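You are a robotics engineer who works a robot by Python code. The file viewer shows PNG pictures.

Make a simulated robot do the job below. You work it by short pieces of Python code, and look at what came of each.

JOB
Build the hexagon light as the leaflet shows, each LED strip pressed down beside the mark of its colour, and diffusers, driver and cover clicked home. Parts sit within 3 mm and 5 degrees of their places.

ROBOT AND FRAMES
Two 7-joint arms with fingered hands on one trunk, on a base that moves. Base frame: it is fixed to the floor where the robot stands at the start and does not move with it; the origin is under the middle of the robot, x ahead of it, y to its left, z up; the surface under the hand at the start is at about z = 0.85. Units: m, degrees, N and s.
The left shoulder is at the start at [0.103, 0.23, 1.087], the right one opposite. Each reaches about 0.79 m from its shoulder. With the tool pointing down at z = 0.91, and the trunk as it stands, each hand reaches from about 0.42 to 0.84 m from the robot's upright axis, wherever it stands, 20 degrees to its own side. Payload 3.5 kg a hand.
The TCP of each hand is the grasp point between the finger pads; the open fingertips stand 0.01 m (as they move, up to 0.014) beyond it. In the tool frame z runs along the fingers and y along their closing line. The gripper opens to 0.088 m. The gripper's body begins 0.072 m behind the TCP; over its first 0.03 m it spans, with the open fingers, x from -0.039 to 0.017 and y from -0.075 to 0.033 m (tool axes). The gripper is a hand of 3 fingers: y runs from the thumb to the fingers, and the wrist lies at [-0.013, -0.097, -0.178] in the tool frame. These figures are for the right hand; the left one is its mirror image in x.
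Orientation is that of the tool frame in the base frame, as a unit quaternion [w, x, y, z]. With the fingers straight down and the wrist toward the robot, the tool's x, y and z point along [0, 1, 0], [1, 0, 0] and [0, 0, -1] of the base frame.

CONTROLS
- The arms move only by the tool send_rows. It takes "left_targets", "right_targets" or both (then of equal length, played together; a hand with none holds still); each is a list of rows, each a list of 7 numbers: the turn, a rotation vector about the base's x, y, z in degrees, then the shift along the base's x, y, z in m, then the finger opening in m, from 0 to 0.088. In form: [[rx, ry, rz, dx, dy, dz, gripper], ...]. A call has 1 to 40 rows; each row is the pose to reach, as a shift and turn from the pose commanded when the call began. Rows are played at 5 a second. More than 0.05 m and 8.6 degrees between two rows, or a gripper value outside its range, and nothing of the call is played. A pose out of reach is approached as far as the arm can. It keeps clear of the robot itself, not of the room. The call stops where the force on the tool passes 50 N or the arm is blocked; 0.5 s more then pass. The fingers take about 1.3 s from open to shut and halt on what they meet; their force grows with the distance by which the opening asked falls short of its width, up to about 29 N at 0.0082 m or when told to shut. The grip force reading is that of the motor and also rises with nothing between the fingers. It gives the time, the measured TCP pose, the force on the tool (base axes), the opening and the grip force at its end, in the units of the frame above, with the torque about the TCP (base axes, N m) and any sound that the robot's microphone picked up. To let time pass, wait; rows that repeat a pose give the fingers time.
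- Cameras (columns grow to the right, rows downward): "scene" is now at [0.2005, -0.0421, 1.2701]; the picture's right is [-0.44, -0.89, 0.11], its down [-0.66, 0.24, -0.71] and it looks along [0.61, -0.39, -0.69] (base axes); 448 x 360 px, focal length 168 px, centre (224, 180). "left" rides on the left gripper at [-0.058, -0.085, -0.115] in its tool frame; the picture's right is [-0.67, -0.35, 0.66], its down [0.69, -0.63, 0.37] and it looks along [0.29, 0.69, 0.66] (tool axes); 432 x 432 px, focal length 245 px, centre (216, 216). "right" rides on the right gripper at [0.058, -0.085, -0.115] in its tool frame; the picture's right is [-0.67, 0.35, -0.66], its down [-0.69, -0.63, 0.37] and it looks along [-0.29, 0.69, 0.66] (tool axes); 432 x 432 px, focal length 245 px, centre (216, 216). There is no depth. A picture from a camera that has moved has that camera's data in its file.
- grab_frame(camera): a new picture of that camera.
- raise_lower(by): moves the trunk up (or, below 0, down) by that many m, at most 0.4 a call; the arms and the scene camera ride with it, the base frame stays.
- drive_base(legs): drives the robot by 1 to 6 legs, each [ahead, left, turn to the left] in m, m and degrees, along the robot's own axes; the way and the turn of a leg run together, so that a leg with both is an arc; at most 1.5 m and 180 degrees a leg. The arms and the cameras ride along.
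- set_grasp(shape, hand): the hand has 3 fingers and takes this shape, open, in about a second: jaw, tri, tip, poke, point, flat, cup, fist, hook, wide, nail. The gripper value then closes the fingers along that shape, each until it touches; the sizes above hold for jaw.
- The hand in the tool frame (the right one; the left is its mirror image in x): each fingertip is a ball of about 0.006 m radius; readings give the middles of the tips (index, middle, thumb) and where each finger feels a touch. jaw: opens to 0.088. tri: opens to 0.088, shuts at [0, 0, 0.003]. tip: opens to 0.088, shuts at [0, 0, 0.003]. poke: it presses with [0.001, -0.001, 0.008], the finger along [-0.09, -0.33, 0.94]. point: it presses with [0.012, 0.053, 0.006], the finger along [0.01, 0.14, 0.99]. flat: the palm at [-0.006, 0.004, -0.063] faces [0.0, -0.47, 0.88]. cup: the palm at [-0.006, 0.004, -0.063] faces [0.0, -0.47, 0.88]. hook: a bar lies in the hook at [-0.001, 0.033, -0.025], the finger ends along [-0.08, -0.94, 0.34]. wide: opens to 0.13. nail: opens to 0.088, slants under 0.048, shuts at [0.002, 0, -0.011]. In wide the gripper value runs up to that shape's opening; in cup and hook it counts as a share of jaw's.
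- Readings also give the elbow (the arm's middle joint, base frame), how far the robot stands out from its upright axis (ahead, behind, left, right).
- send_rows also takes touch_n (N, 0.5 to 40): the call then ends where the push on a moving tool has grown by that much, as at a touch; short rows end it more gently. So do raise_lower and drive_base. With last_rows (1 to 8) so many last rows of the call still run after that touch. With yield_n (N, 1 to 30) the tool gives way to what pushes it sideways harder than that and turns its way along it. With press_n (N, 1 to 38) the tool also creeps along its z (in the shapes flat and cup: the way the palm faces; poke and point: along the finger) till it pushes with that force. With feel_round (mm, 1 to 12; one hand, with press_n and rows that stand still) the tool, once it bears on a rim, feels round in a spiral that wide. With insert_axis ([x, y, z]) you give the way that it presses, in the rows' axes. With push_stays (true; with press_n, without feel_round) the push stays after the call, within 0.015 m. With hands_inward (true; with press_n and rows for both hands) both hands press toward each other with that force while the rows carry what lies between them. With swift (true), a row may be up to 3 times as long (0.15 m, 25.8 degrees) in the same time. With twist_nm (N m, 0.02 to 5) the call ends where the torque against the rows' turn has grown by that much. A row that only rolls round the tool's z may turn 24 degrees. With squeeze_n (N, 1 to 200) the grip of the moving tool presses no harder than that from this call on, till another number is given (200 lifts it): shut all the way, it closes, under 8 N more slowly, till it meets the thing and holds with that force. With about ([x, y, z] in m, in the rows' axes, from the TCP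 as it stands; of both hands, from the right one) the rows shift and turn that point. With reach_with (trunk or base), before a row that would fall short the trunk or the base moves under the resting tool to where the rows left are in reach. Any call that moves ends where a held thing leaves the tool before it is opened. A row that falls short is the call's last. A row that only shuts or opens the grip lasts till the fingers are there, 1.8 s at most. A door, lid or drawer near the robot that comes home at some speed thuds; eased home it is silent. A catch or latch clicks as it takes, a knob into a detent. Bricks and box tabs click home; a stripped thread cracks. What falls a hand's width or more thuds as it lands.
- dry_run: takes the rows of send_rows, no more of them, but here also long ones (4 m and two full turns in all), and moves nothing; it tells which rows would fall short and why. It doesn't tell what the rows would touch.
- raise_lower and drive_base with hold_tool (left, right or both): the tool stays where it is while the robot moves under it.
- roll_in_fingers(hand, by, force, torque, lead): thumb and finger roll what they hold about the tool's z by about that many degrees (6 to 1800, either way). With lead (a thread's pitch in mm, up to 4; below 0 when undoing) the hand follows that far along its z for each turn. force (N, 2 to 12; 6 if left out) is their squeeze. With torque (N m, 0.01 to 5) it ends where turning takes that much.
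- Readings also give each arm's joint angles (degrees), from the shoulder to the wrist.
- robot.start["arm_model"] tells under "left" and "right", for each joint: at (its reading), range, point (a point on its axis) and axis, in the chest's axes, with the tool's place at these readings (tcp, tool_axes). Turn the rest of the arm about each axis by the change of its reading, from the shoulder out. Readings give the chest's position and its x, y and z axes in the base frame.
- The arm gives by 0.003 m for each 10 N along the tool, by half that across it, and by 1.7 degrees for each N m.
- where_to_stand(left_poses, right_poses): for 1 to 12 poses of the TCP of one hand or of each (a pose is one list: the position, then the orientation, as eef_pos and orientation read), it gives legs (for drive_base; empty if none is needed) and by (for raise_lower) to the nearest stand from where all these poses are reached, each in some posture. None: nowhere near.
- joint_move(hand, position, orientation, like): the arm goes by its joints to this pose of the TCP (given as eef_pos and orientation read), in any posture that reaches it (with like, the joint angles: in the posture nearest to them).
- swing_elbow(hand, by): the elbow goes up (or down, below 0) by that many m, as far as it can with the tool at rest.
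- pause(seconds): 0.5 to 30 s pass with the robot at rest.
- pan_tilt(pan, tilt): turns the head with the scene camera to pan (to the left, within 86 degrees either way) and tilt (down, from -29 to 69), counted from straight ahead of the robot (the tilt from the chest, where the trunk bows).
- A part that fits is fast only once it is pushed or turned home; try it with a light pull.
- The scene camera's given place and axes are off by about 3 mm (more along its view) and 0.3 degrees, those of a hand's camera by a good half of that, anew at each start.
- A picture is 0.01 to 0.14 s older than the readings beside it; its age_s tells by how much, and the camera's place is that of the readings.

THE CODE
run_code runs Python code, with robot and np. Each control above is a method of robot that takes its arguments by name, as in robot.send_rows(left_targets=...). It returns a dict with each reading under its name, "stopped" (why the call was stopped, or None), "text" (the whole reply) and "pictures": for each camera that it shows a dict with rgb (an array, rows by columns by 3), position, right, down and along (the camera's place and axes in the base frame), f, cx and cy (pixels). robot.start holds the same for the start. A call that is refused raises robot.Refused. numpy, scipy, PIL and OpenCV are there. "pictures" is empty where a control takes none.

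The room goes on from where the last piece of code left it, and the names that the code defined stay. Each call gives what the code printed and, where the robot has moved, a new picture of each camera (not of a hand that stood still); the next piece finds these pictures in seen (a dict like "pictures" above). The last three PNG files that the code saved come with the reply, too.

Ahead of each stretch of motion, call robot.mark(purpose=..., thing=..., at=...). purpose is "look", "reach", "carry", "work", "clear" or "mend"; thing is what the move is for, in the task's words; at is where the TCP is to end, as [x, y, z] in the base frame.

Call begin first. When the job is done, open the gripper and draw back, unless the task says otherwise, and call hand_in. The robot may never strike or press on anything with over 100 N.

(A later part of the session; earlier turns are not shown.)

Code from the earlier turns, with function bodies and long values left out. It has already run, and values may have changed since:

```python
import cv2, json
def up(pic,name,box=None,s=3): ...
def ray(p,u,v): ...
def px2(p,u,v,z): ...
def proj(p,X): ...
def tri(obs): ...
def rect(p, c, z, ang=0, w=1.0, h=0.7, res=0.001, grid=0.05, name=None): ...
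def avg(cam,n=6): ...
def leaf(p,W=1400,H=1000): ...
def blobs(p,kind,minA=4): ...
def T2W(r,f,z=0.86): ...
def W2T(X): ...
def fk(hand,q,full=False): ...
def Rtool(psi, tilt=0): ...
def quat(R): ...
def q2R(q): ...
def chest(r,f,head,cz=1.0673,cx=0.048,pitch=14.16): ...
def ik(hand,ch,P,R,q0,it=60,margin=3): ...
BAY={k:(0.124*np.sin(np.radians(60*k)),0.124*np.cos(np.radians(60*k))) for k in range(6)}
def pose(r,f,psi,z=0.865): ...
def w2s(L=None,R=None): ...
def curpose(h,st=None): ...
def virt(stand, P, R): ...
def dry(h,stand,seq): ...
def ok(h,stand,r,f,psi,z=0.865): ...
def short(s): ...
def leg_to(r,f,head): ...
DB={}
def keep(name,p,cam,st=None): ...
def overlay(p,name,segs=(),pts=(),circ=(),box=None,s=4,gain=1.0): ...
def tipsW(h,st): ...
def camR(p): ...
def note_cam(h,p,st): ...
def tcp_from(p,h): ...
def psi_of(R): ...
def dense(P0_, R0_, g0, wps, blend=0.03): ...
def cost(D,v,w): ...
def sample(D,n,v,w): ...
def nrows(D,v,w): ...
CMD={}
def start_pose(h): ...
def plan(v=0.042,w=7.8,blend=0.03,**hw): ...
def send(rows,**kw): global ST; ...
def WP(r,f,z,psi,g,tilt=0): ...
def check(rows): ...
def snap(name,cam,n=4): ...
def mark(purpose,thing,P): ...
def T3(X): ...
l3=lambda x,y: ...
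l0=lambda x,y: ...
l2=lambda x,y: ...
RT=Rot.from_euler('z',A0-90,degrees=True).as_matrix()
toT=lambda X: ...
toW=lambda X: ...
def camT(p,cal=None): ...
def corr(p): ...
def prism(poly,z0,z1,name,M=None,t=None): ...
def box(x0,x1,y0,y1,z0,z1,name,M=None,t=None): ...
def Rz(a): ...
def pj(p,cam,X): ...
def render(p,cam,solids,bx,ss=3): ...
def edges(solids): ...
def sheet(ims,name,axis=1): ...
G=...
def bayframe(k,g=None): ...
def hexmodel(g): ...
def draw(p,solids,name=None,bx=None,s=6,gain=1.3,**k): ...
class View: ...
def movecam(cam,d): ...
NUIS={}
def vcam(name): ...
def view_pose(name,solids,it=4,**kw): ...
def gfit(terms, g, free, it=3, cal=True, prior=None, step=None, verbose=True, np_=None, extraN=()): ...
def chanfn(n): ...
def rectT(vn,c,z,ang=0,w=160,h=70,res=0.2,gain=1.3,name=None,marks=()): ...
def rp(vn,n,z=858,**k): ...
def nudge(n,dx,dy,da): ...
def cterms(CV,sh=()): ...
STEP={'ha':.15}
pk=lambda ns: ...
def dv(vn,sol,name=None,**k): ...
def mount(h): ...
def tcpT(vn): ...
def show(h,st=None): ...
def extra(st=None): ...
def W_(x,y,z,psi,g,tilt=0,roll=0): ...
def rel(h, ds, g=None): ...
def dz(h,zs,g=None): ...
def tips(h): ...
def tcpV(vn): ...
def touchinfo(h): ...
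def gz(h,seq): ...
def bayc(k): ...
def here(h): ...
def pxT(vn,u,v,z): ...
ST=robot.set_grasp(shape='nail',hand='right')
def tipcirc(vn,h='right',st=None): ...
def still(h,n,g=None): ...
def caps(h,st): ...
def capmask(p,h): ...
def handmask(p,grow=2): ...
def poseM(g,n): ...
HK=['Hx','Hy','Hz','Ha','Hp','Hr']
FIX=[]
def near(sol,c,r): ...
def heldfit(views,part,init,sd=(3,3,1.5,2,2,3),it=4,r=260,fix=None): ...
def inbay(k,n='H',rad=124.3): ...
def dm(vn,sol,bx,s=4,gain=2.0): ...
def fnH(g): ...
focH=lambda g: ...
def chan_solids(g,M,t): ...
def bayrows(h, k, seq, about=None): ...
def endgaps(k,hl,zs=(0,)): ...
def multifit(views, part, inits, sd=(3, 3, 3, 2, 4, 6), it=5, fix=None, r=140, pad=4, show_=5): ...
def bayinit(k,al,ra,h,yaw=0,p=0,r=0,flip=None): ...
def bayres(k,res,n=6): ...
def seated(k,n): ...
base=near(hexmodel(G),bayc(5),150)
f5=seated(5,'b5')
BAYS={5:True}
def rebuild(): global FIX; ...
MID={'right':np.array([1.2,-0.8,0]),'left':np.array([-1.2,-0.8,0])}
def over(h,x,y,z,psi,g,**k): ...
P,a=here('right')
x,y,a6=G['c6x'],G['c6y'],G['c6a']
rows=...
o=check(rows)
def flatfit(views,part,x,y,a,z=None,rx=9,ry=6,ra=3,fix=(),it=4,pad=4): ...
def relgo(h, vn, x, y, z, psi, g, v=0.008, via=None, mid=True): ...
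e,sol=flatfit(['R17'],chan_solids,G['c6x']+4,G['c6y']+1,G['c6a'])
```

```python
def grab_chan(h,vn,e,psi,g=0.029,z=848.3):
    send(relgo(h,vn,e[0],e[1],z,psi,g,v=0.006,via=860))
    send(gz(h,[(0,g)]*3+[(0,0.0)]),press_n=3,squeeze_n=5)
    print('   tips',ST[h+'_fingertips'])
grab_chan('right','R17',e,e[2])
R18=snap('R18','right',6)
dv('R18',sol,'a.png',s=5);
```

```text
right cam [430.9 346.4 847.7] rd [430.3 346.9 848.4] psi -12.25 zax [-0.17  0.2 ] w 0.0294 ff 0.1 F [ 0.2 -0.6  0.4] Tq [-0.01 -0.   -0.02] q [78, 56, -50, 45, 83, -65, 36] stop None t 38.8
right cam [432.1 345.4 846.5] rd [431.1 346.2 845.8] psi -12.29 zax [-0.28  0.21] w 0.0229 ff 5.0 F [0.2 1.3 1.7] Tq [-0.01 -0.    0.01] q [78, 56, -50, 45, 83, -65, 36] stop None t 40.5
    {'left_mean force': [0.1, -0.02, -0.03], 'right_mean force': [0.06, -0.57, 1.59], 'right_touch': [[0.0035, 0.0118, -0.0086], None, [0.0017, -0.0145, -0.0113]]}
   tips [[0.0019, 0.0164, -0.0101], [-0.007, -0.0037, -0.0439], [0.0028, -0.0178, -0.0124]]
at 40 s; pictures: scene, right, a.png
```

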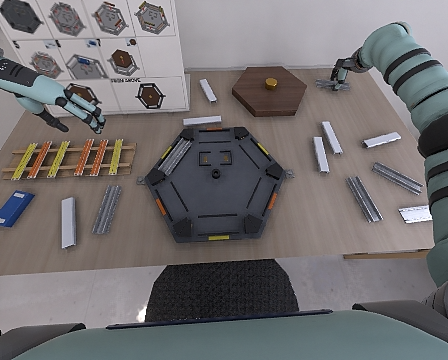

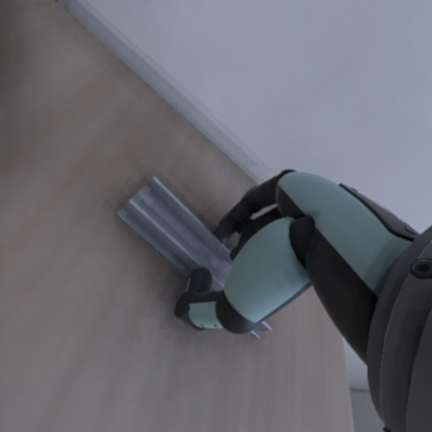

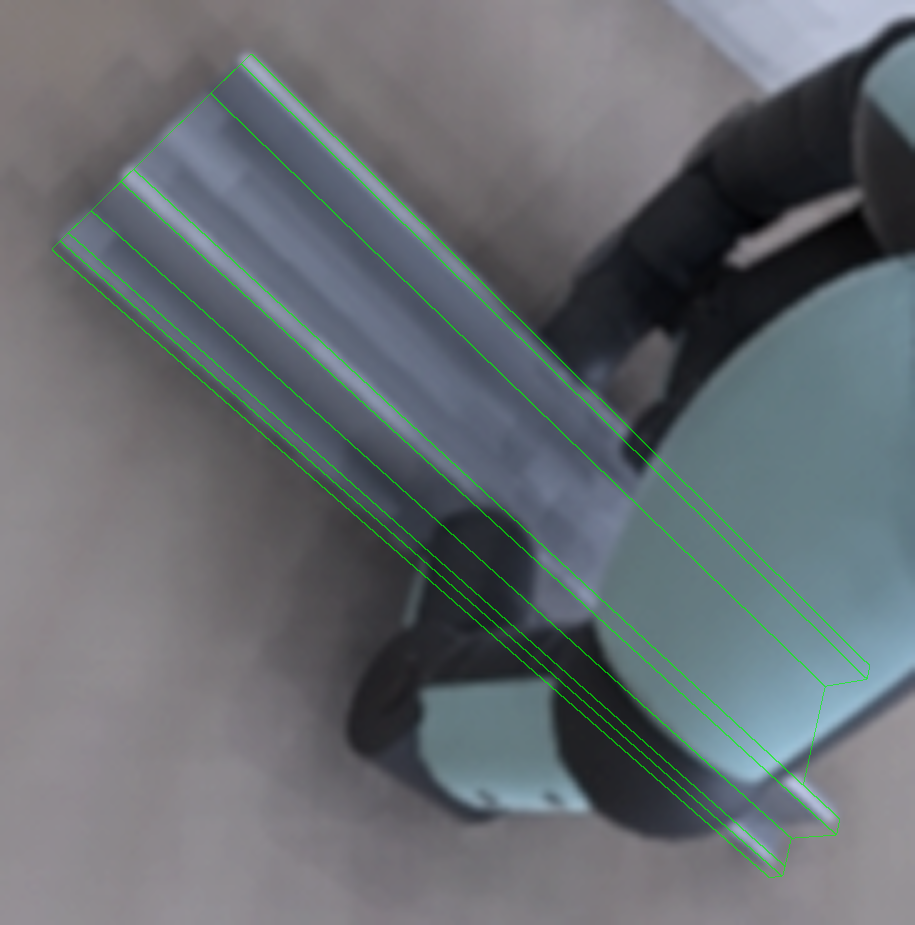

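```python
def carry(h,k,psi,zc,zh,thing,via=(),v=0.038,d=(0,0)):
    P,a=here(h); b=bayc(k)+bayframe(k)[0]@[d[0],d[1],0]
    lift=dz(h,[3,9]); CMD[h]=(toW(P+[0,0,9]),start_pose(h)[1])
    try: rows=plan(v=v,blend=0.02,**{h:[W_(P[0],P[1],zc,a,0)]+list(via)+[over(h,b[0],b[1],zc+2,psi,0),over(h,b[0],b[1],zh+5,psi,0)]})
    finally: CMD.pop(h)
    R_=np.array(rows[h+'_targets']); R_[:,5]+=0.009; last=R_[-1].copy(); l1=last.copy(); l1[5]-=.0035; last[5]-=.005
    rows={h+'_targets':lift[h+'_targets']+R_.tolist()+[l1.tolist(),last.tolist()]}
    o=check(rows)
    if 'every row' not in o['text']: return False
    mark('carry',thing,toW([b[0],b[1],zh-14])); send(rows); return ST['stopped'] is None
if carry('right',0,0,898,874.5,'channel',via=[W_(300,230,899,-8,0)]):
    R19=snap('R19','right',6);L19=snap('L19','left',6);S19=snap('S19','scene',6)
    sol=heldfit(['R19'],chan_solids,bayinit(0,0,0,16.5),sd=(3,3,1,2,2,2),it=4); inbay(0)
    sheet([dv('R19',sol,s=6,gain=1.8,bx=(90,155,290,350)),dv('L19',sol,s=4,gain=1.8,bx=(130,130,290,260))],'a.png');
```

```text
20 rows; every row is in reach
right cam [ -2.1 125.6 874.4] rd [ -1.3 127.9 873.1] psi 0.07 zax [0.05 0.03] w 0.0192 ff 5.0 F [-0.2  0.5  0.4] Tq [-0.01  0.03  0.  ] q [93, 36, -70, 110, 85, -114, 128] stop None t 45.6
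    {'right_touch': [[0.0022, 0.0115, -0.011], None, [0.0013, -0.0123, -0.0114]]}
Hx=-3.05(0.06) Hy=123.46(0.10) Hz=878.16(0.11) Ha=1.05(0.08) Hp=0.46(0.12) Hr=-0.81(0.23)
rms ['R19 2.8'] last step 0.43
R19 [ 0.01 -0.19 -0.49 -0.03 -0.07 -0.02]
bay 0 along -1.71 radial -0.36 above plate 17.51 yaw 1.08 pitch 0.46 roll -0.81
at 46 s; pictures: scene, right, a.png
```

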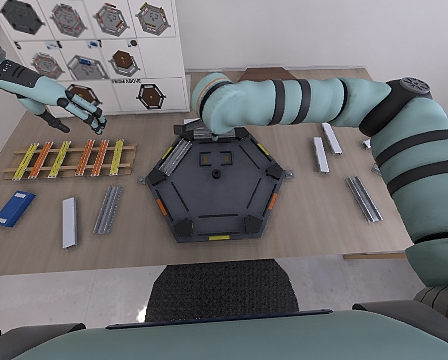

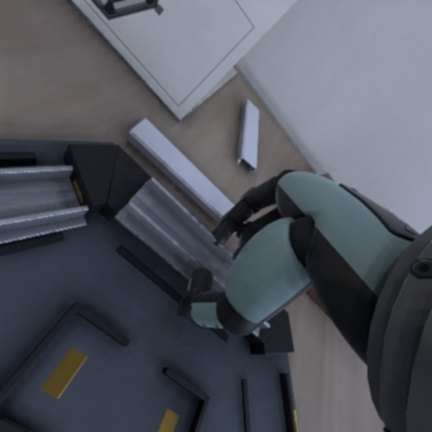

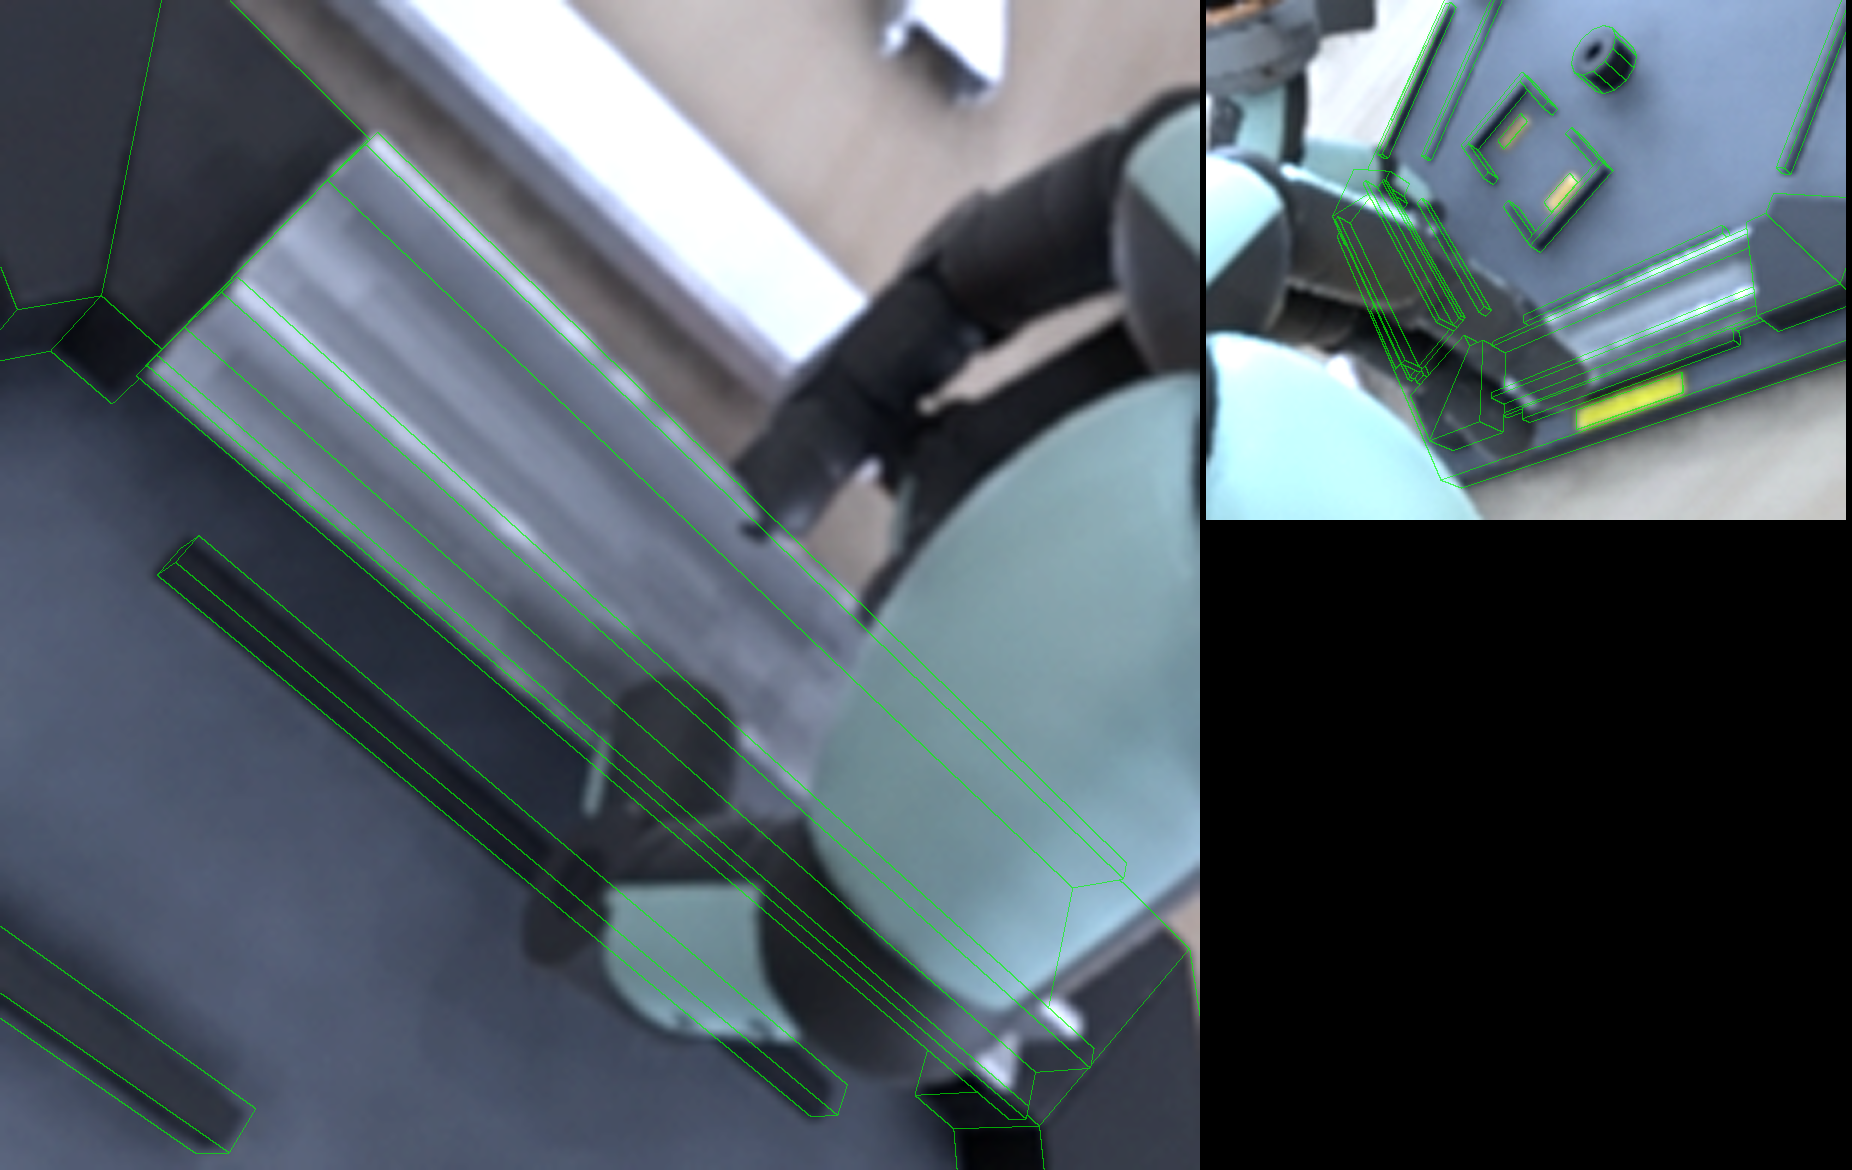

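```python
G['zt'],G['hp']=848.7,G['zt']+G['hp']-848.7
def tightmask(p):
    h=p['cam']; m=handmask(p).copy()
    if h!='scene' and p['st'][h+'_shape']=='nail':
        X=(lambda u,v:(u,v)) if h=='right' else (lambda u,v:(432-u-4.7,v+2))
        mm=np.zeros(m.shape,np.uint8); cv2.fillPoly(mm,[np.round(np.array([X(*a) for a in [(232,336),(245,334.5),(253,332),(259,327.5),(265,323),(274,317),(283,311),(295,335),(260,365),(232,360)]])*16).astype(int)],1,cv2.LINE_8,4)
        m[mm>0]=False
    return m
def endfit(vn,part,x0,sd=(3,3,.7,1,1.5,1.5),it=6,hl=57,others=(),fix=None,wfar=6,r=140):
    p=DB[vn]; cam=vcam(vn); x=np.array(x0,float); mu=x.copy(); sd=np.array(sd,float)
    base=near(hexmodel(G)+(FIX if fix is None else fix),x[:3],r)
    def mk(e):
        gg=dict(G); gg.update(zip(HK,e)); return part(gg,*poseM(gg,'H'))
    gg=dict(G); gg.update(zip(HK,x)); M,t=poseM(gg,'H')
    ends=[M@[s*hl,0,4]+t for s in (1,-1)]; ends.sort(key=lambda e:np.linalg.norm(e-cam[0]))
    yy,xx=np.mgrid[:432,:432]; q=pj(p,cam,ends[1])[0]; far=np.hypot(xx-q[0],yy-q[1])<34; hm_=tightmask(p)
    Vs=[(cam,View(p,base+mk(x),cam=cam,focus=mk(x),pad=5,mask=hm_|far,use_hand=False),.25),(cam,View(p,base+mk(x),cam=cam,focus=mk(x),pad=7,mask=hm_|~far,use_hand=False),.25*wfar)]
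    for o in others: Vs.append((vcam(o),View(DB[o],base+mk(x),cam=vcam(o),focus=mk(x),pad=4),.5))
    for i in range(it):
        Hh=np.diag(1/sd**2); b=(mu-x)/sd**2
        for cm,v,w in Vs:
            if not v.ok: continue
            def build(dd):
                e=x.copy()
                for k in dd: e[k]+=dd[k]
                return cm,base+mk(e)
            u=0.45*np.linalg.norm(x[:3]-cm[0])/v.p['f']; A,gv=v.normal(build,range(6),[u,u,u,u*1.2,u*1.5,u*5]); Hh=Hh+w*A; b=b+w*gv
        d=np.linalg.solve(Hh,b); x=x+1.3*d
    G.update(zip(HK,x)); P,R=tcpV(vn)
    print('   in hand',(R.T@(x[:3]-P)).round(2),'yaw %.2f'%((x[3]-psi_of(RT@R)+90)%180-90),'last',d.round(2),'sd',np.sqrt(np.diag(np.linalg.inv(Hh))).round(2))
    return base+mk(x)
def handinit(vn,off,dyaw=0):
    P,R=tcpV(vn); c=P+R@np.array(off,float); return [c[0],c[1],c[2],psi_of(RT@R)+dyaw,0,0]
for vn,k,off,o in (('R12',5,(1.8,-.5,-1.5),['L12']),('R12',5,(1.8,-.5,-1.5),[]),('R19',0,(0.5,-.5,-1.5),[])):
    sol=endfit(vn,chan_solids,handinit(vn,off),others=o); inbay(k)
dv('R19',sol,'a.png',s=6,gain=1.8,bx=(90,155,290,350));
```

```text
in hand [ 2.64  0.17 -1.45] yaw 0.61 last [-0.    0.02  0.01 -0.    0.01 -0.05] sd [0.07 0.14 0.1  0.09 0.13 0.39]
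bay 5 along -0.75 radial 1.09 above plate 16.04 yaw 0.32 pitch -0.08 roll -0.40
   in hand [ 2.62  0.39 -1.25] yaw 0.37 last [-0.09  0.09 -0.1  -0.13 -0.14  0.04] sd [0.17 0.19 0.24 0.23 0.33 0.46]
bay 5 along -0.73 radial 1.31 above plate 15.84 yaw 0.09 pitch -0.50 roll 0.13
   in hand [ 0.77  0.82 -1.01] yaw 1.66 last [ 0.03  0.03  0.09  0.2   0.08 -0.02] sd [0.13 0.23 0.22 0.22 0.31 0.45]
bay 0 along -1.87 radial 2.27 above plate 14.95 yaw 1.78 pitch 0.86 roll -1.02
at 46 s; pictures: a.png
```

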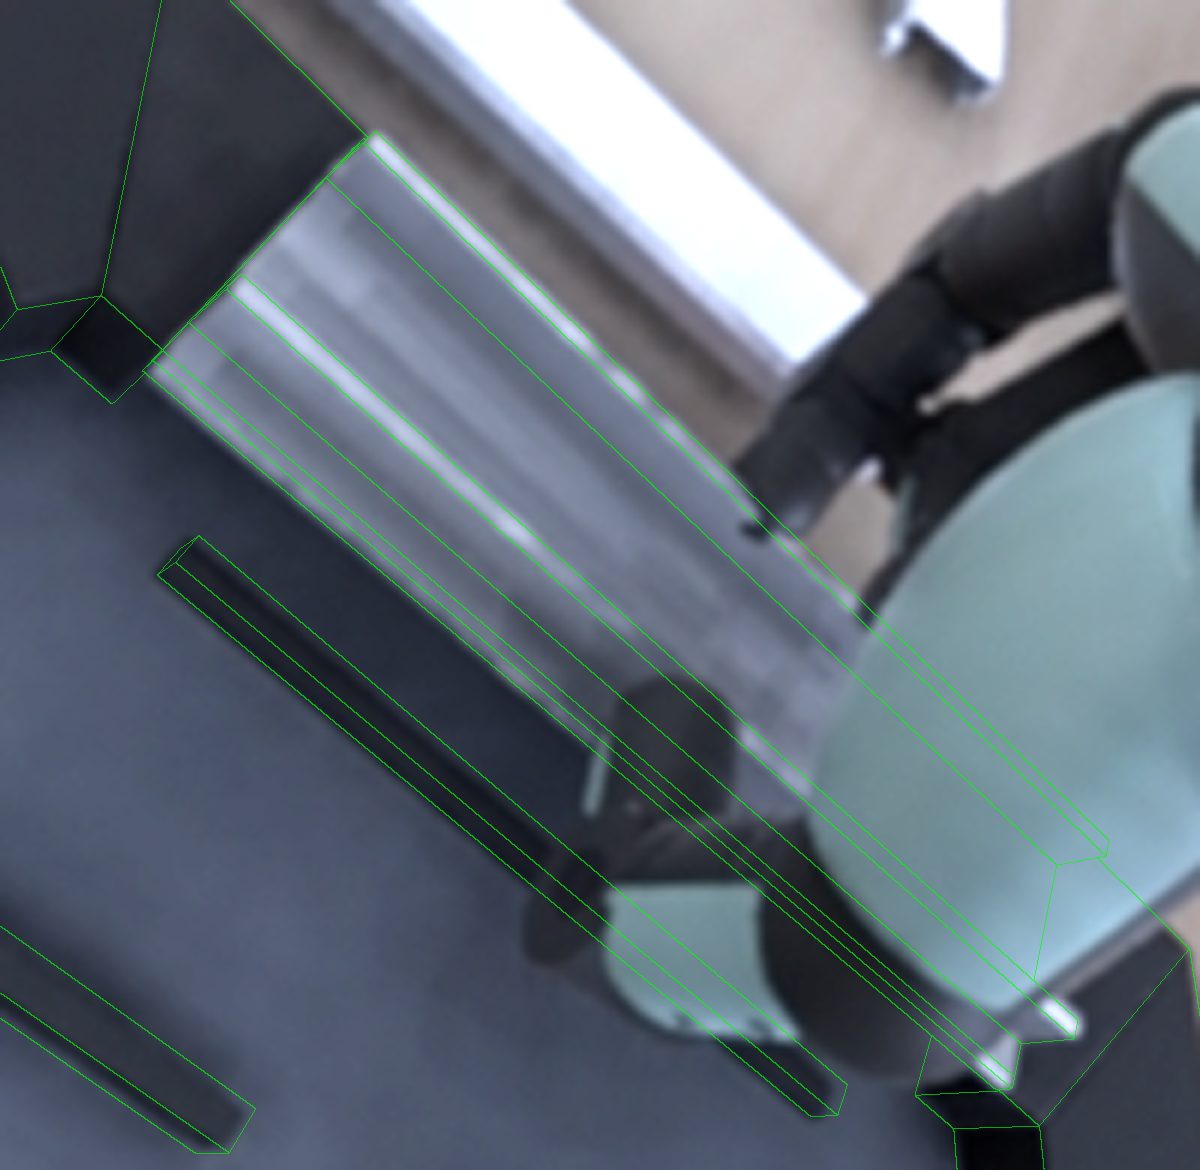

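```python
CNT=[20]
def pic(h,n=5):
    CNT[0]+=1; nm='%s%d'%(h[0].upper(),CNT[0]); snap(nm,h,n); return nm
def posefit(vn,sol_extra=(),it=3,r=260,c=None):
    p=DB[vn]; c=tcpV(vn)[0] if c is None else c
    base=near(hexmodel(G)+FIX,c,r)+list(sol_extra)
    gfit([(vn,lambda g:base,[],dict(pad=4))],G,['zt'],it=it,cal=False,prior={'zt':(G['zt'],1e-4)},verbose=0)
def heldnow(h,part,hand_pose,others=(),**k):
    # hand_pose: (offset in tool axes, yaw against the tool, pitch, roll)
    vn=pic(h); on=[pic(o) for o in others]
    def init():
        x=handinit(vn,hand_pose[0],hand_pose[1]); x[4:]=hand_pose[2:]; return x
    def sol_():
        gg=dict(G); gg.update(zip(HK,init())); return part(gg,*poseM(gg,'H'))
    posefit(vn,sol_(),it=2); posefit(vn,sol_(),it=2)
    for o in on: posefit(o,sol_(),c=tcpV(vn)[0],it=2)
    sol=endfit(vn,part,init(),others=on,**k); P,R=tcpV(vn)
    hp=(R.T@(np.array([G['Hx'],G['Hy'],G['Hz']])-P),(G['Ha']-psi_of(RT@R)+90)%180-90,G['Hp'],G['Hr'])
    print('   tcp',P.round(2),'nuis',NUIS[vn].round(2)); return vn,sol,hp
def steps(d,yaw,dzs,first=0.6):
    out=[(d[0]*first,d[1]*first,dzs[0]*0.5,yaw*first)]
    for z in dzs: out.append((d[0],d[1],z,yaw))
    return out
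send(bayrows('right',0,steps((1.6,-1.9),-1.5,[-0.3])))
vn,sol,hp=heldnow('right',chan_solids,((0.77,.4,-1.4),1.5,.6,0)); d,da=inbay(0)
dv(vn,sol,'a.png',s=5,gain=1.8,bx=(90,155,290,350));
```

```text
right cam [  1.1 125.  871.4] rd [ -1.2 125.  871.9] psi -1.17 zax [ 0.12 -0.23] w 0.0198 ff 4.9 F [-0.7 -0.2 -0.5] Tq [-0.02 -0.02 -0.04] q [93, 36, -71, 111, 86, -115, 130] stop None t 46.3
    {'right_touch': [[0.0026, 0.0119, -0.0108], None, [0.0007, -0.0111, -0.0104]]}
   in hand [ 0.76  0.8  -1.17] yaw 1.50 last [ 0.01 -0.02  0.03  0.03  0.04  0.04] sd [0.13 0.18 0.18 0.16 0.24 0.38]
   tcp [  0.3  123.89 872.36] nuis [-0.48 -0.19 -1.62 -0.01  0.06 -0.09]
bay 0 along 0.90 radial 0.88 above plate 12.87 yaw 0.38 pitch 1.18 roll -1.55
at 46 s; pictures: scene, right, a.png
```

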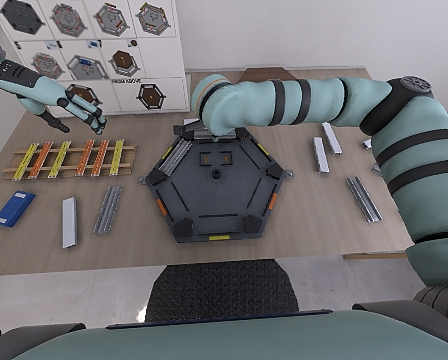

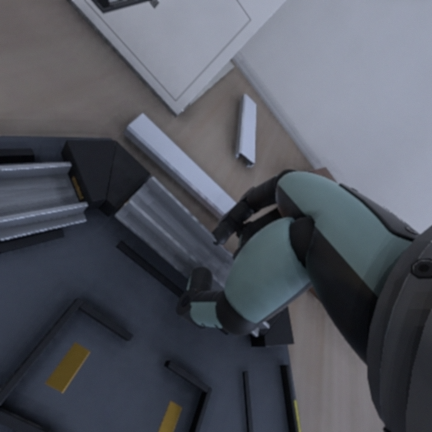

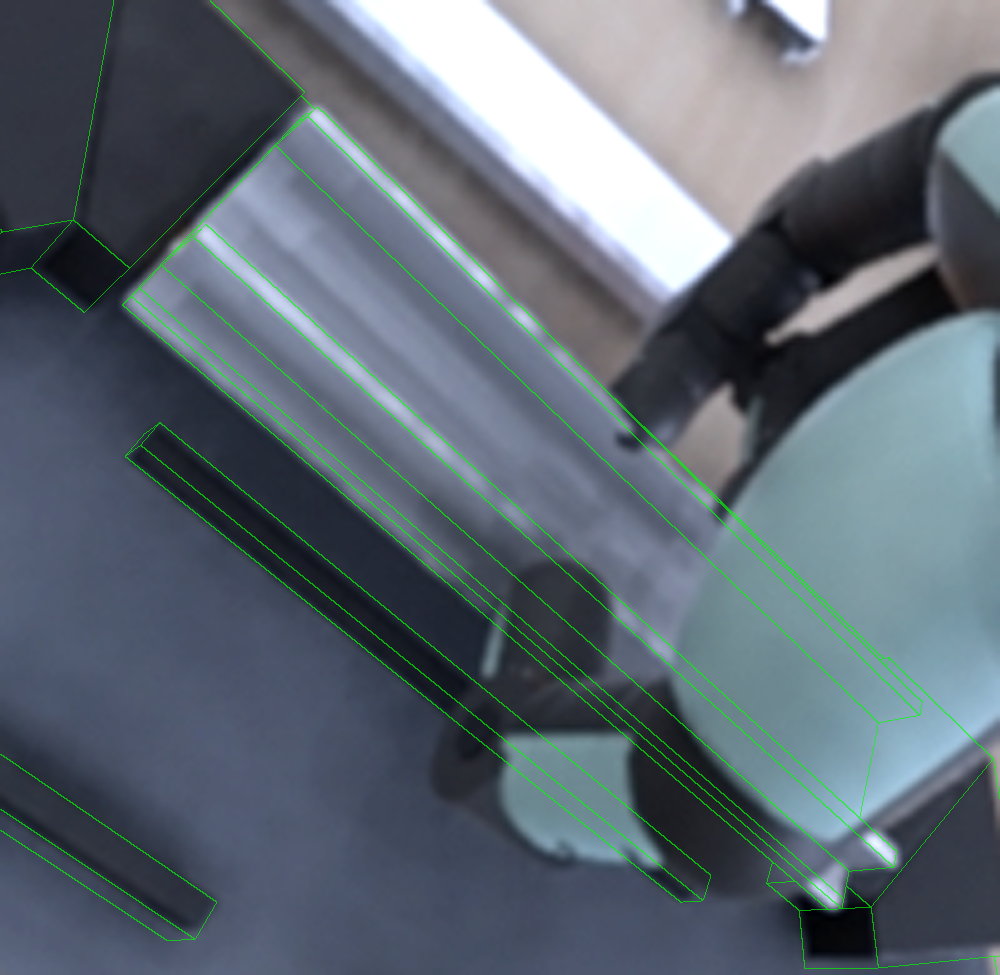

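```python
send(bayrows('right',0,steps((-0.7,-0.6),-0.3,[-3,-5.5,-7,-7,-7])))
vn,sol,hp=heldnow('right',chan_solids,hp); d,da=inbay(0)
dv(vn,sol,'a.png',s=5,gain=1.8,bx=(90,155,290,350));
```

```text
right cam [ -0.6 122.8 866.7] rd [ -0.2 124.5 866.3] psi -1.76 zax [ 0.24 -0.2 ] w 0.0195 ff 4.4 F [-0.2  0.4 -0.1] Tq [-0.02 -0.01  0.02] q [93, 36, -71, 110, 86, -115, 131] stop None t 47.6
    {'left_mean force': [0.3, -0.5, -0.33], 'right_mean force': [-0.04, 0.16, 0.08], 'right_touch': [[0.0015, 0.0126, -0.0109], None, [0.001, -0.0119, -0.0113]]}
   in hand [ 1.02  0.68 -1.32] yaw -0.55 last [ 0.02  0.1  -0.08 -0.17 -0.24  0.15] sd [0.18 0.22 0.22 0.21 0.31 0.39]
   tcp [ -1.11 121.64 867.35] nuis [ 0.07 -0.14 -1.33 -0.11 -0.15 -0.03]
bay 0 along -0.77 radial -1.46 above plate 8.00 yaw -2.29 pitch 1.88 roll -0.86
at 48 s; pictures: scene, right, a.png
```

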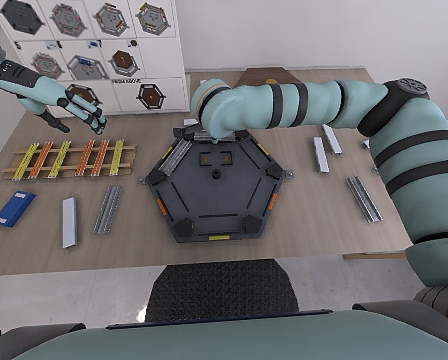

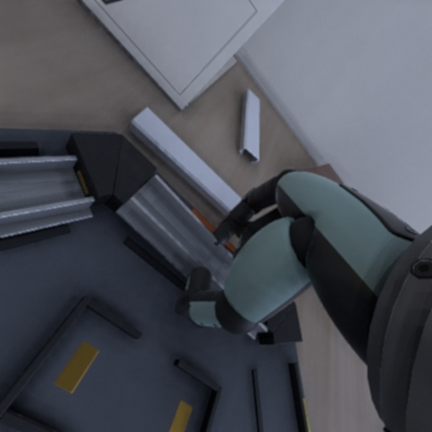

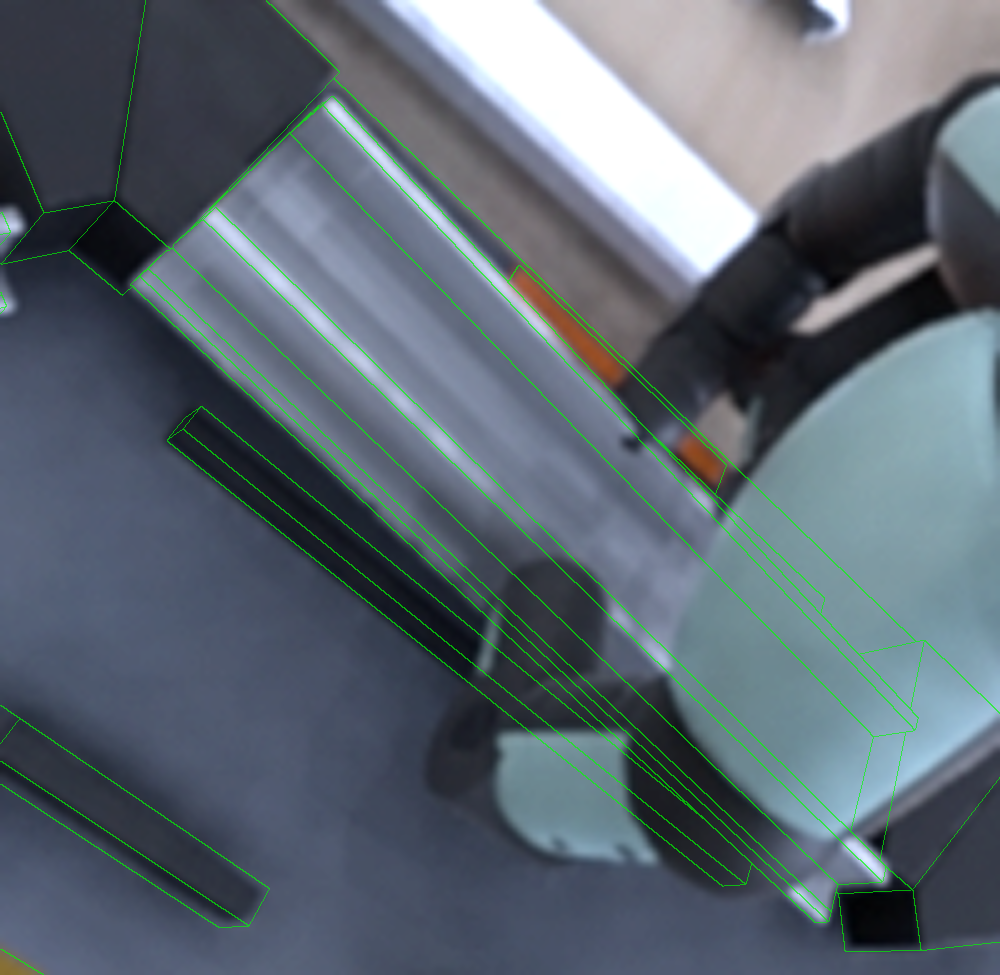

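```python
ST=robot.pause(seconds=0.6); show('right')
vn,sol,hp=heldnow('right',chan_solids,hp); d,da=inbay(0)
print(DB[vn]['st']['chest position'],DB['R21']['st']['chest position'],DB['R22']['st']['chest position'],DB['R19']['st']['chest position'])
```

```text
right cam [ -0.6 122.8 866.7] rd [ -0.2 124.5 866.4] psi -1.77 zax [ 0.24 -0.19] w 0.0195 ff 5.4 F [-0.5  0.2 -0.7] Tq [-0.02  0.01  0.01] q [93, 36, -71, 110, 86, -115, 131] stop None t 48.2
   in hand [ 0.97  1.05 -1.01] yaw -1.12 last [-0.01  0.01 -0.   -0.02 -0.03  0.04] sd [0.14 0.22 0.22 0.2  0.29 0.39]
   tcp [ -0.9  122.07 867.48] nuis [ 0.45  0.1  -1.17  0.03 -0.15  0.08]
bay 0 along -0.50 radial -0.67 above plate 7.84 yaw -2.84 pitch 1.18 roll -0.04
[0.1488, -0.0923, 1.0686] [0.1488, -0.0921, 1.0686] [0.1488, -0.0923, 1.0686] [0.1488, -0.0923, 1.0686]
at 48 s; pictures: scene
```

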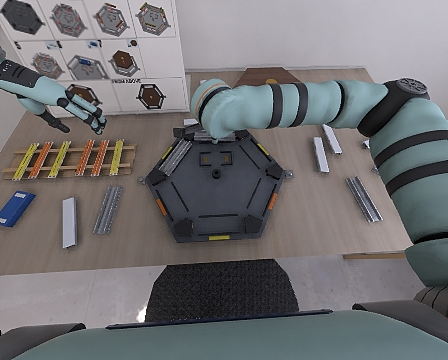

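```python
send(bayrows('right',0,steps((0.4,1.0),2.6,[-1.5,-3,-4.5,-5.5,-6.2])),touch_n=4)
vn,sol,hp=heldnow('right',chan_solids,hp); d,da=inbay(0)
dv(vn,sol,'a.png',s=5,gain=1.8,bx=(90,155,290,350));
```

```text
right cam [ -0.4 122.2 860.6] rd [  0.5 125.1 860.7] psi 0.91 zax [0.37 0.15] w 0.0198 ff 5.4 F [-0.8 -0.2  1.1] Tq [ 0.02 -0.05  0.03] q [91, 36, -71, 111, 83, -113, 128] stop None t 49.7
    {'right_touch': [[0.001, 0.0138, -0.0097], None, [0.001, -0.0123, -0.0111]]}
   in hand [ 0.74  1.14 -0.91] yaw -1.30 last [ 0.03  0.12 -0.09 -0.08 -0.13  0.13] sd [0.14 0.2  0.19 0.2  0.27 0.35]
   tcp [ -0.46 122.26 861.79] nuis [ 0.46 -0.22 -0.89  0.09  0.12  0.11]
bay 0 along 0.13 radial -0.43 above plate 2.05 yaw -0.41 pitch -0.50 roll 1.16
at 50 s; pictures: scene, right, a.png
```

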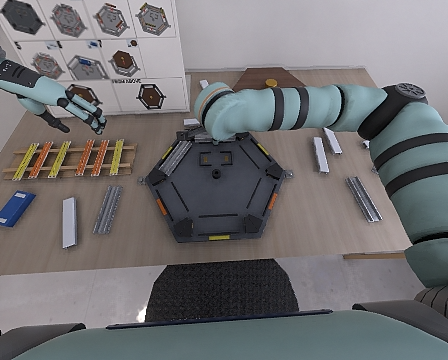

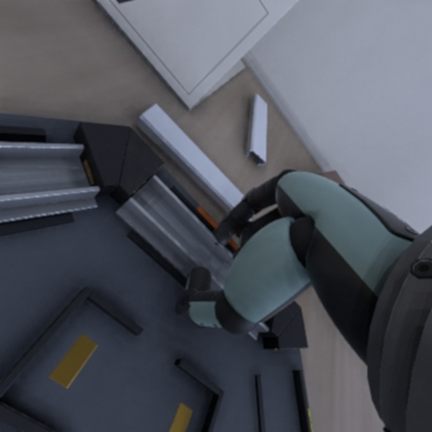

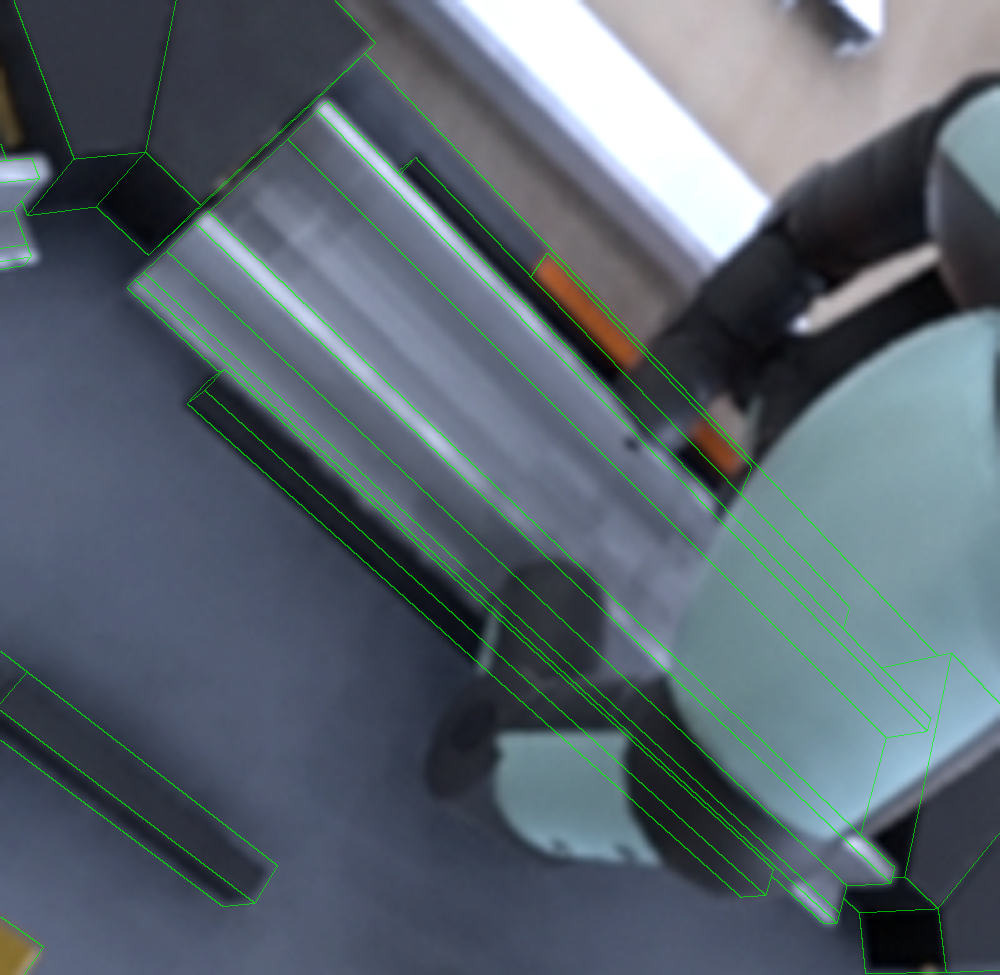

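```python
def release(h,thing,g=0.032,up_=28):
    P,a=here(h); mark('clear',thing,toW([P[0],P[1],P[2]+up_]))
    send(gz(h,[(0.3,0.026),(0.8,0.030),(5,g),(15,g),(up_-3,g),(up_,g)]))
def seatfit(k,views,init=(0,0,0)):
    sol=heldfit(views,chan_solids,bayinit(k,init[0],init[1],0,init[2]),sd=(3,3,1,2,1,2),it=4); d,da=inbay(k)
    n='b%d'%k; G[n+'x'],G[n+'y'],G[n+'a']=d[0],d[1]+0.7*d[2],da
    base=near(hexmodel(G)+FIX,bayc(k),150); f=seated(k,n)
    gfit([(v,lambda g:base+f(g),pk([n]),dict(pad=4)) for v in views],G,pk([n]),it=3,cal=False,step=STEP,verbose=1)
    BAYS[k]=True; rebuild(); return base+f(G)
release('right','channel')
vn=pic('right'); sol=seatfit(0,[vn],(0.1,-0.4,-0.4)); dv(vn,sol,'a.png',s=5,gain=1.8,bx=(70,175,270,370))
def chain(h,stand,seq):
    o=dry(h,stand,seq); s=o.get(h+' hand would fall short'); return short(s) if s else 'ok'
def pp(r,f,psi,k,pb,z=0.85): return [(r,f,.9,psi),(r,f,z,psi),(r,f,.9,psi),(*BAY[k],.9,pb),(*BAY[k],.86,pb),(*BAY[k],.9,pb)]
for stand in [(-0.02,-0.48,0),(-0.02,-0.51,0),(0.0,-0.53,0)]:
    print(stand)
    print(' R ch',chain('right',stand,pp(.473,-.028,-40,1,-60)+pp(.491,-.123,4,3,0)+pp(.36,-.078,97,2,60)))
    print(' R df',chain('right',stand,pp(.29,.05,83,2,60)+pp(.487,.092,15,3,0)+pp(.338,.107,90,5,60)))
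    print(' L ch',chain('left',stand,pp(-.26,-.07,-94,4,-60)+pp(-.308,.069,-90,4,-60)+pp(-.35,.069,-90,0,0)+pp(-.466,.069,-90,2,-120)))
    print(' L st',chain('left',stand,pp(-.266,.069,-90,3,0)+pp(-.417,.069,-90,1,-60)+pp(-.503,.069,-90,5,-120)+pp(-.34,-.098,-71,4,-60)))
    print(' L drv',chain('left',stand,[(-.475,-.06,.92,-103),(-.475,-.06,.86,-103),(-.475,-.06,.92,-103),(0,.05,.92,0),(0,.05,.87,0)]))
```

```text
right cam [ -0.8 122.4 888.9] rd [ -1.1 124.5 887.5] psi 0.87 zax [0.37 0.07] w 0.0323 ff 0.0 F [ 0.4 -0.1  0.4] Tq [-0.    0.01  0.02] q [94, 37, -70, 111, 88, -114, 128] stop None t 51.9
Hx=-1.31(0.08) Hy=122.87(0.07) Hz=861.10(0.08) Ha=0.06(0.11) Hp=-0.91(0.17) Hr=-1.01(0.16)
rms ['R25 2.9'] last step 0.21
R25 [ 0.22 -0.27 -0.57 -0.01 -0.14  0.06]
bay 0 along 0.03 radial -0.95 above plate 0.45 yaw 0.09 pitch -0.91 roll -1.01
b0x=-0.25(0.09) b0y=-0.55(0.03) b0a=0.61(0.04)
rms ['R25 2.9'] last step 0.07
(-0.02, -0.48, 0)
 R ch row 10, 11, 12, 13, 15 |joint 2, 4 at its end|0.368|3.0|another posture of the arm reaches the last pose
 R df row 10, 11, 12, 13 |joint 4 at its end|0.189|5.0|another posture of the arm reaches the last pose
 L ch row 17, 22, 23, 24 |the arm would meet the other arm|0.039|0.0|the last pose is in reach with the trunk moved by -0.15 m
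 L st row 10, 11, 12, 13 |the arm would meet the other arm|0.101|5.0|another posture of the arm reaches the last pose
 L drv row 1, 2, 3, 4, 5 |joint 5 at its end|0.107|6.0|the last pose is in reach with the trunk moved by -0.15 m
(-0.02, -0.51, 0)
 R ch row 10, 11, 12, 13 |joint 4 at its end|0.343|2.0|another posture of the arm reaches the last pose
 R df ok
 L ch row 22, 23, 24 |the arm would meet the other arm|0.054|3.0|the last pose is in reach with the trunk moved by -0.15 m
 L st row 10, 11, 12, 13, 14, 15 |the arm would meet the other arm|0.079|5.0|another posture of the arm reaches the last pose
 L drv row 1, 2, 3, 4, 5 |joint 5 at its end|0.102|5.0|the last pose is in reach with the trunk moved by -0.1 m
(0.0, -0.53, 0)
 R ch row 10, 11, 12, 13, 14, 15, 16 |joint 2, 4 at its end|0.284|4.0|another posture of the arm reaches the last pose
 R df ok
 L ch row 19, 20, 21, 22, 24 |the arm is stretched|0.015|3.0|the last pose is in reach with the trunk moved by -0.15 m
 L st row 4, 6, 13, 14, 15, 16 |the arm would meet the other arm|0.016|4.0|another posture of the arm reaches the last pose
 L drv row 1, 2, 3, 4, 5 |joint 5 at its end|0.122|6.0|the last pose is in reach with the trunk moved by -0.1 m
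at 52 s; pictures: scene, right, a.png
```

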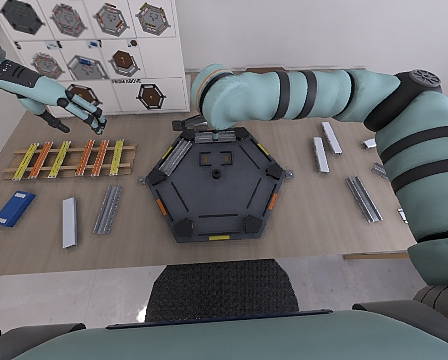

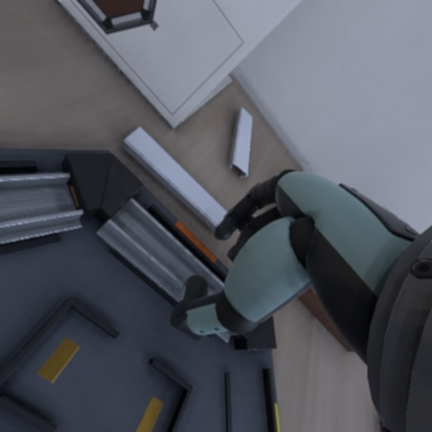

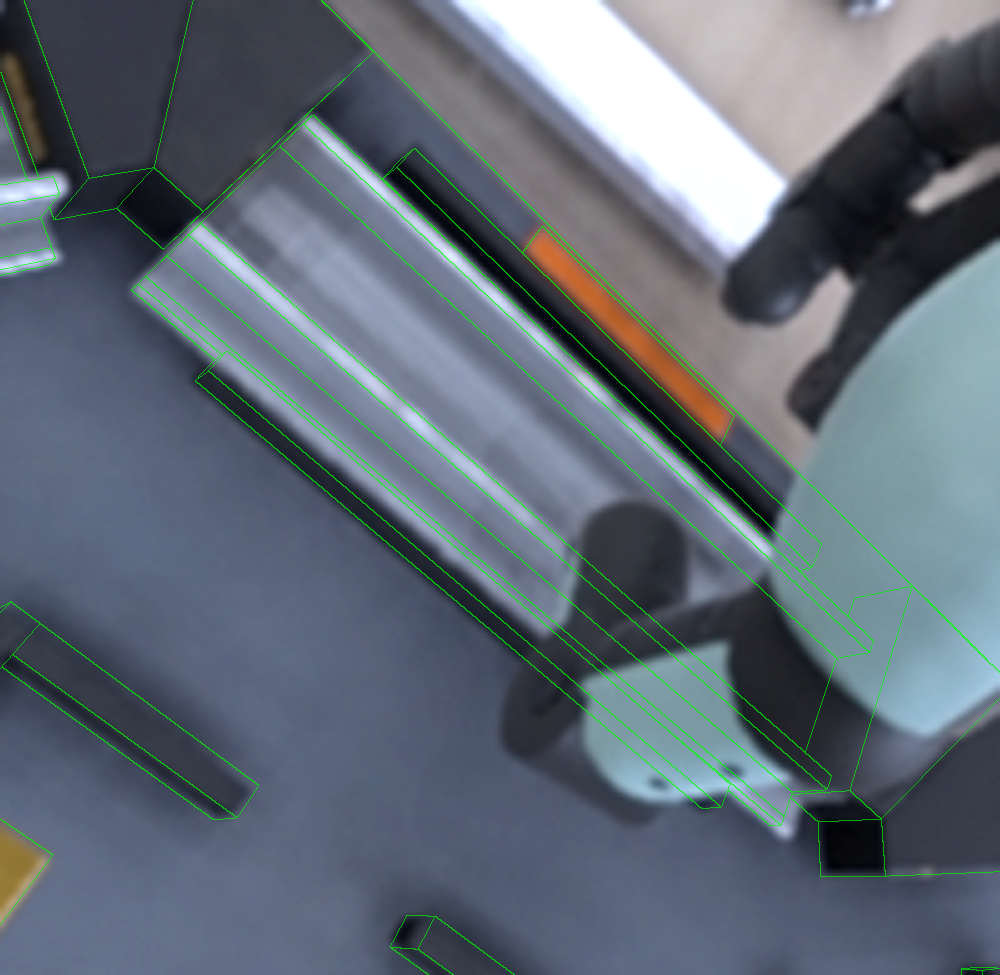

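```python
sheet([dv('R25',sol,s=6,gain=1.8,bx=(85,185,245,355),plain=True),dv('R16',sol,s=6,gain=1.8,bx=(85,185,245,355),plain=True)],'a.png')
sheet([dv('R24',sol,s=6,gain=1.8,bx=(105,165,280,345),plain=True),dv('R15',sol,s=6,gain=1.8,bx=(105,165,280,345),plain=True)],'b.png')
sheet([dv('R25',sol,s=8,gain=1.8,bx=(0,150,110,260),plain=True),dv('R25',sol,s=8,gain=1.8,bx=(0,150,110,260))],'c.png');
```

```text
at 52 s; pictures: a.png, c.png
```

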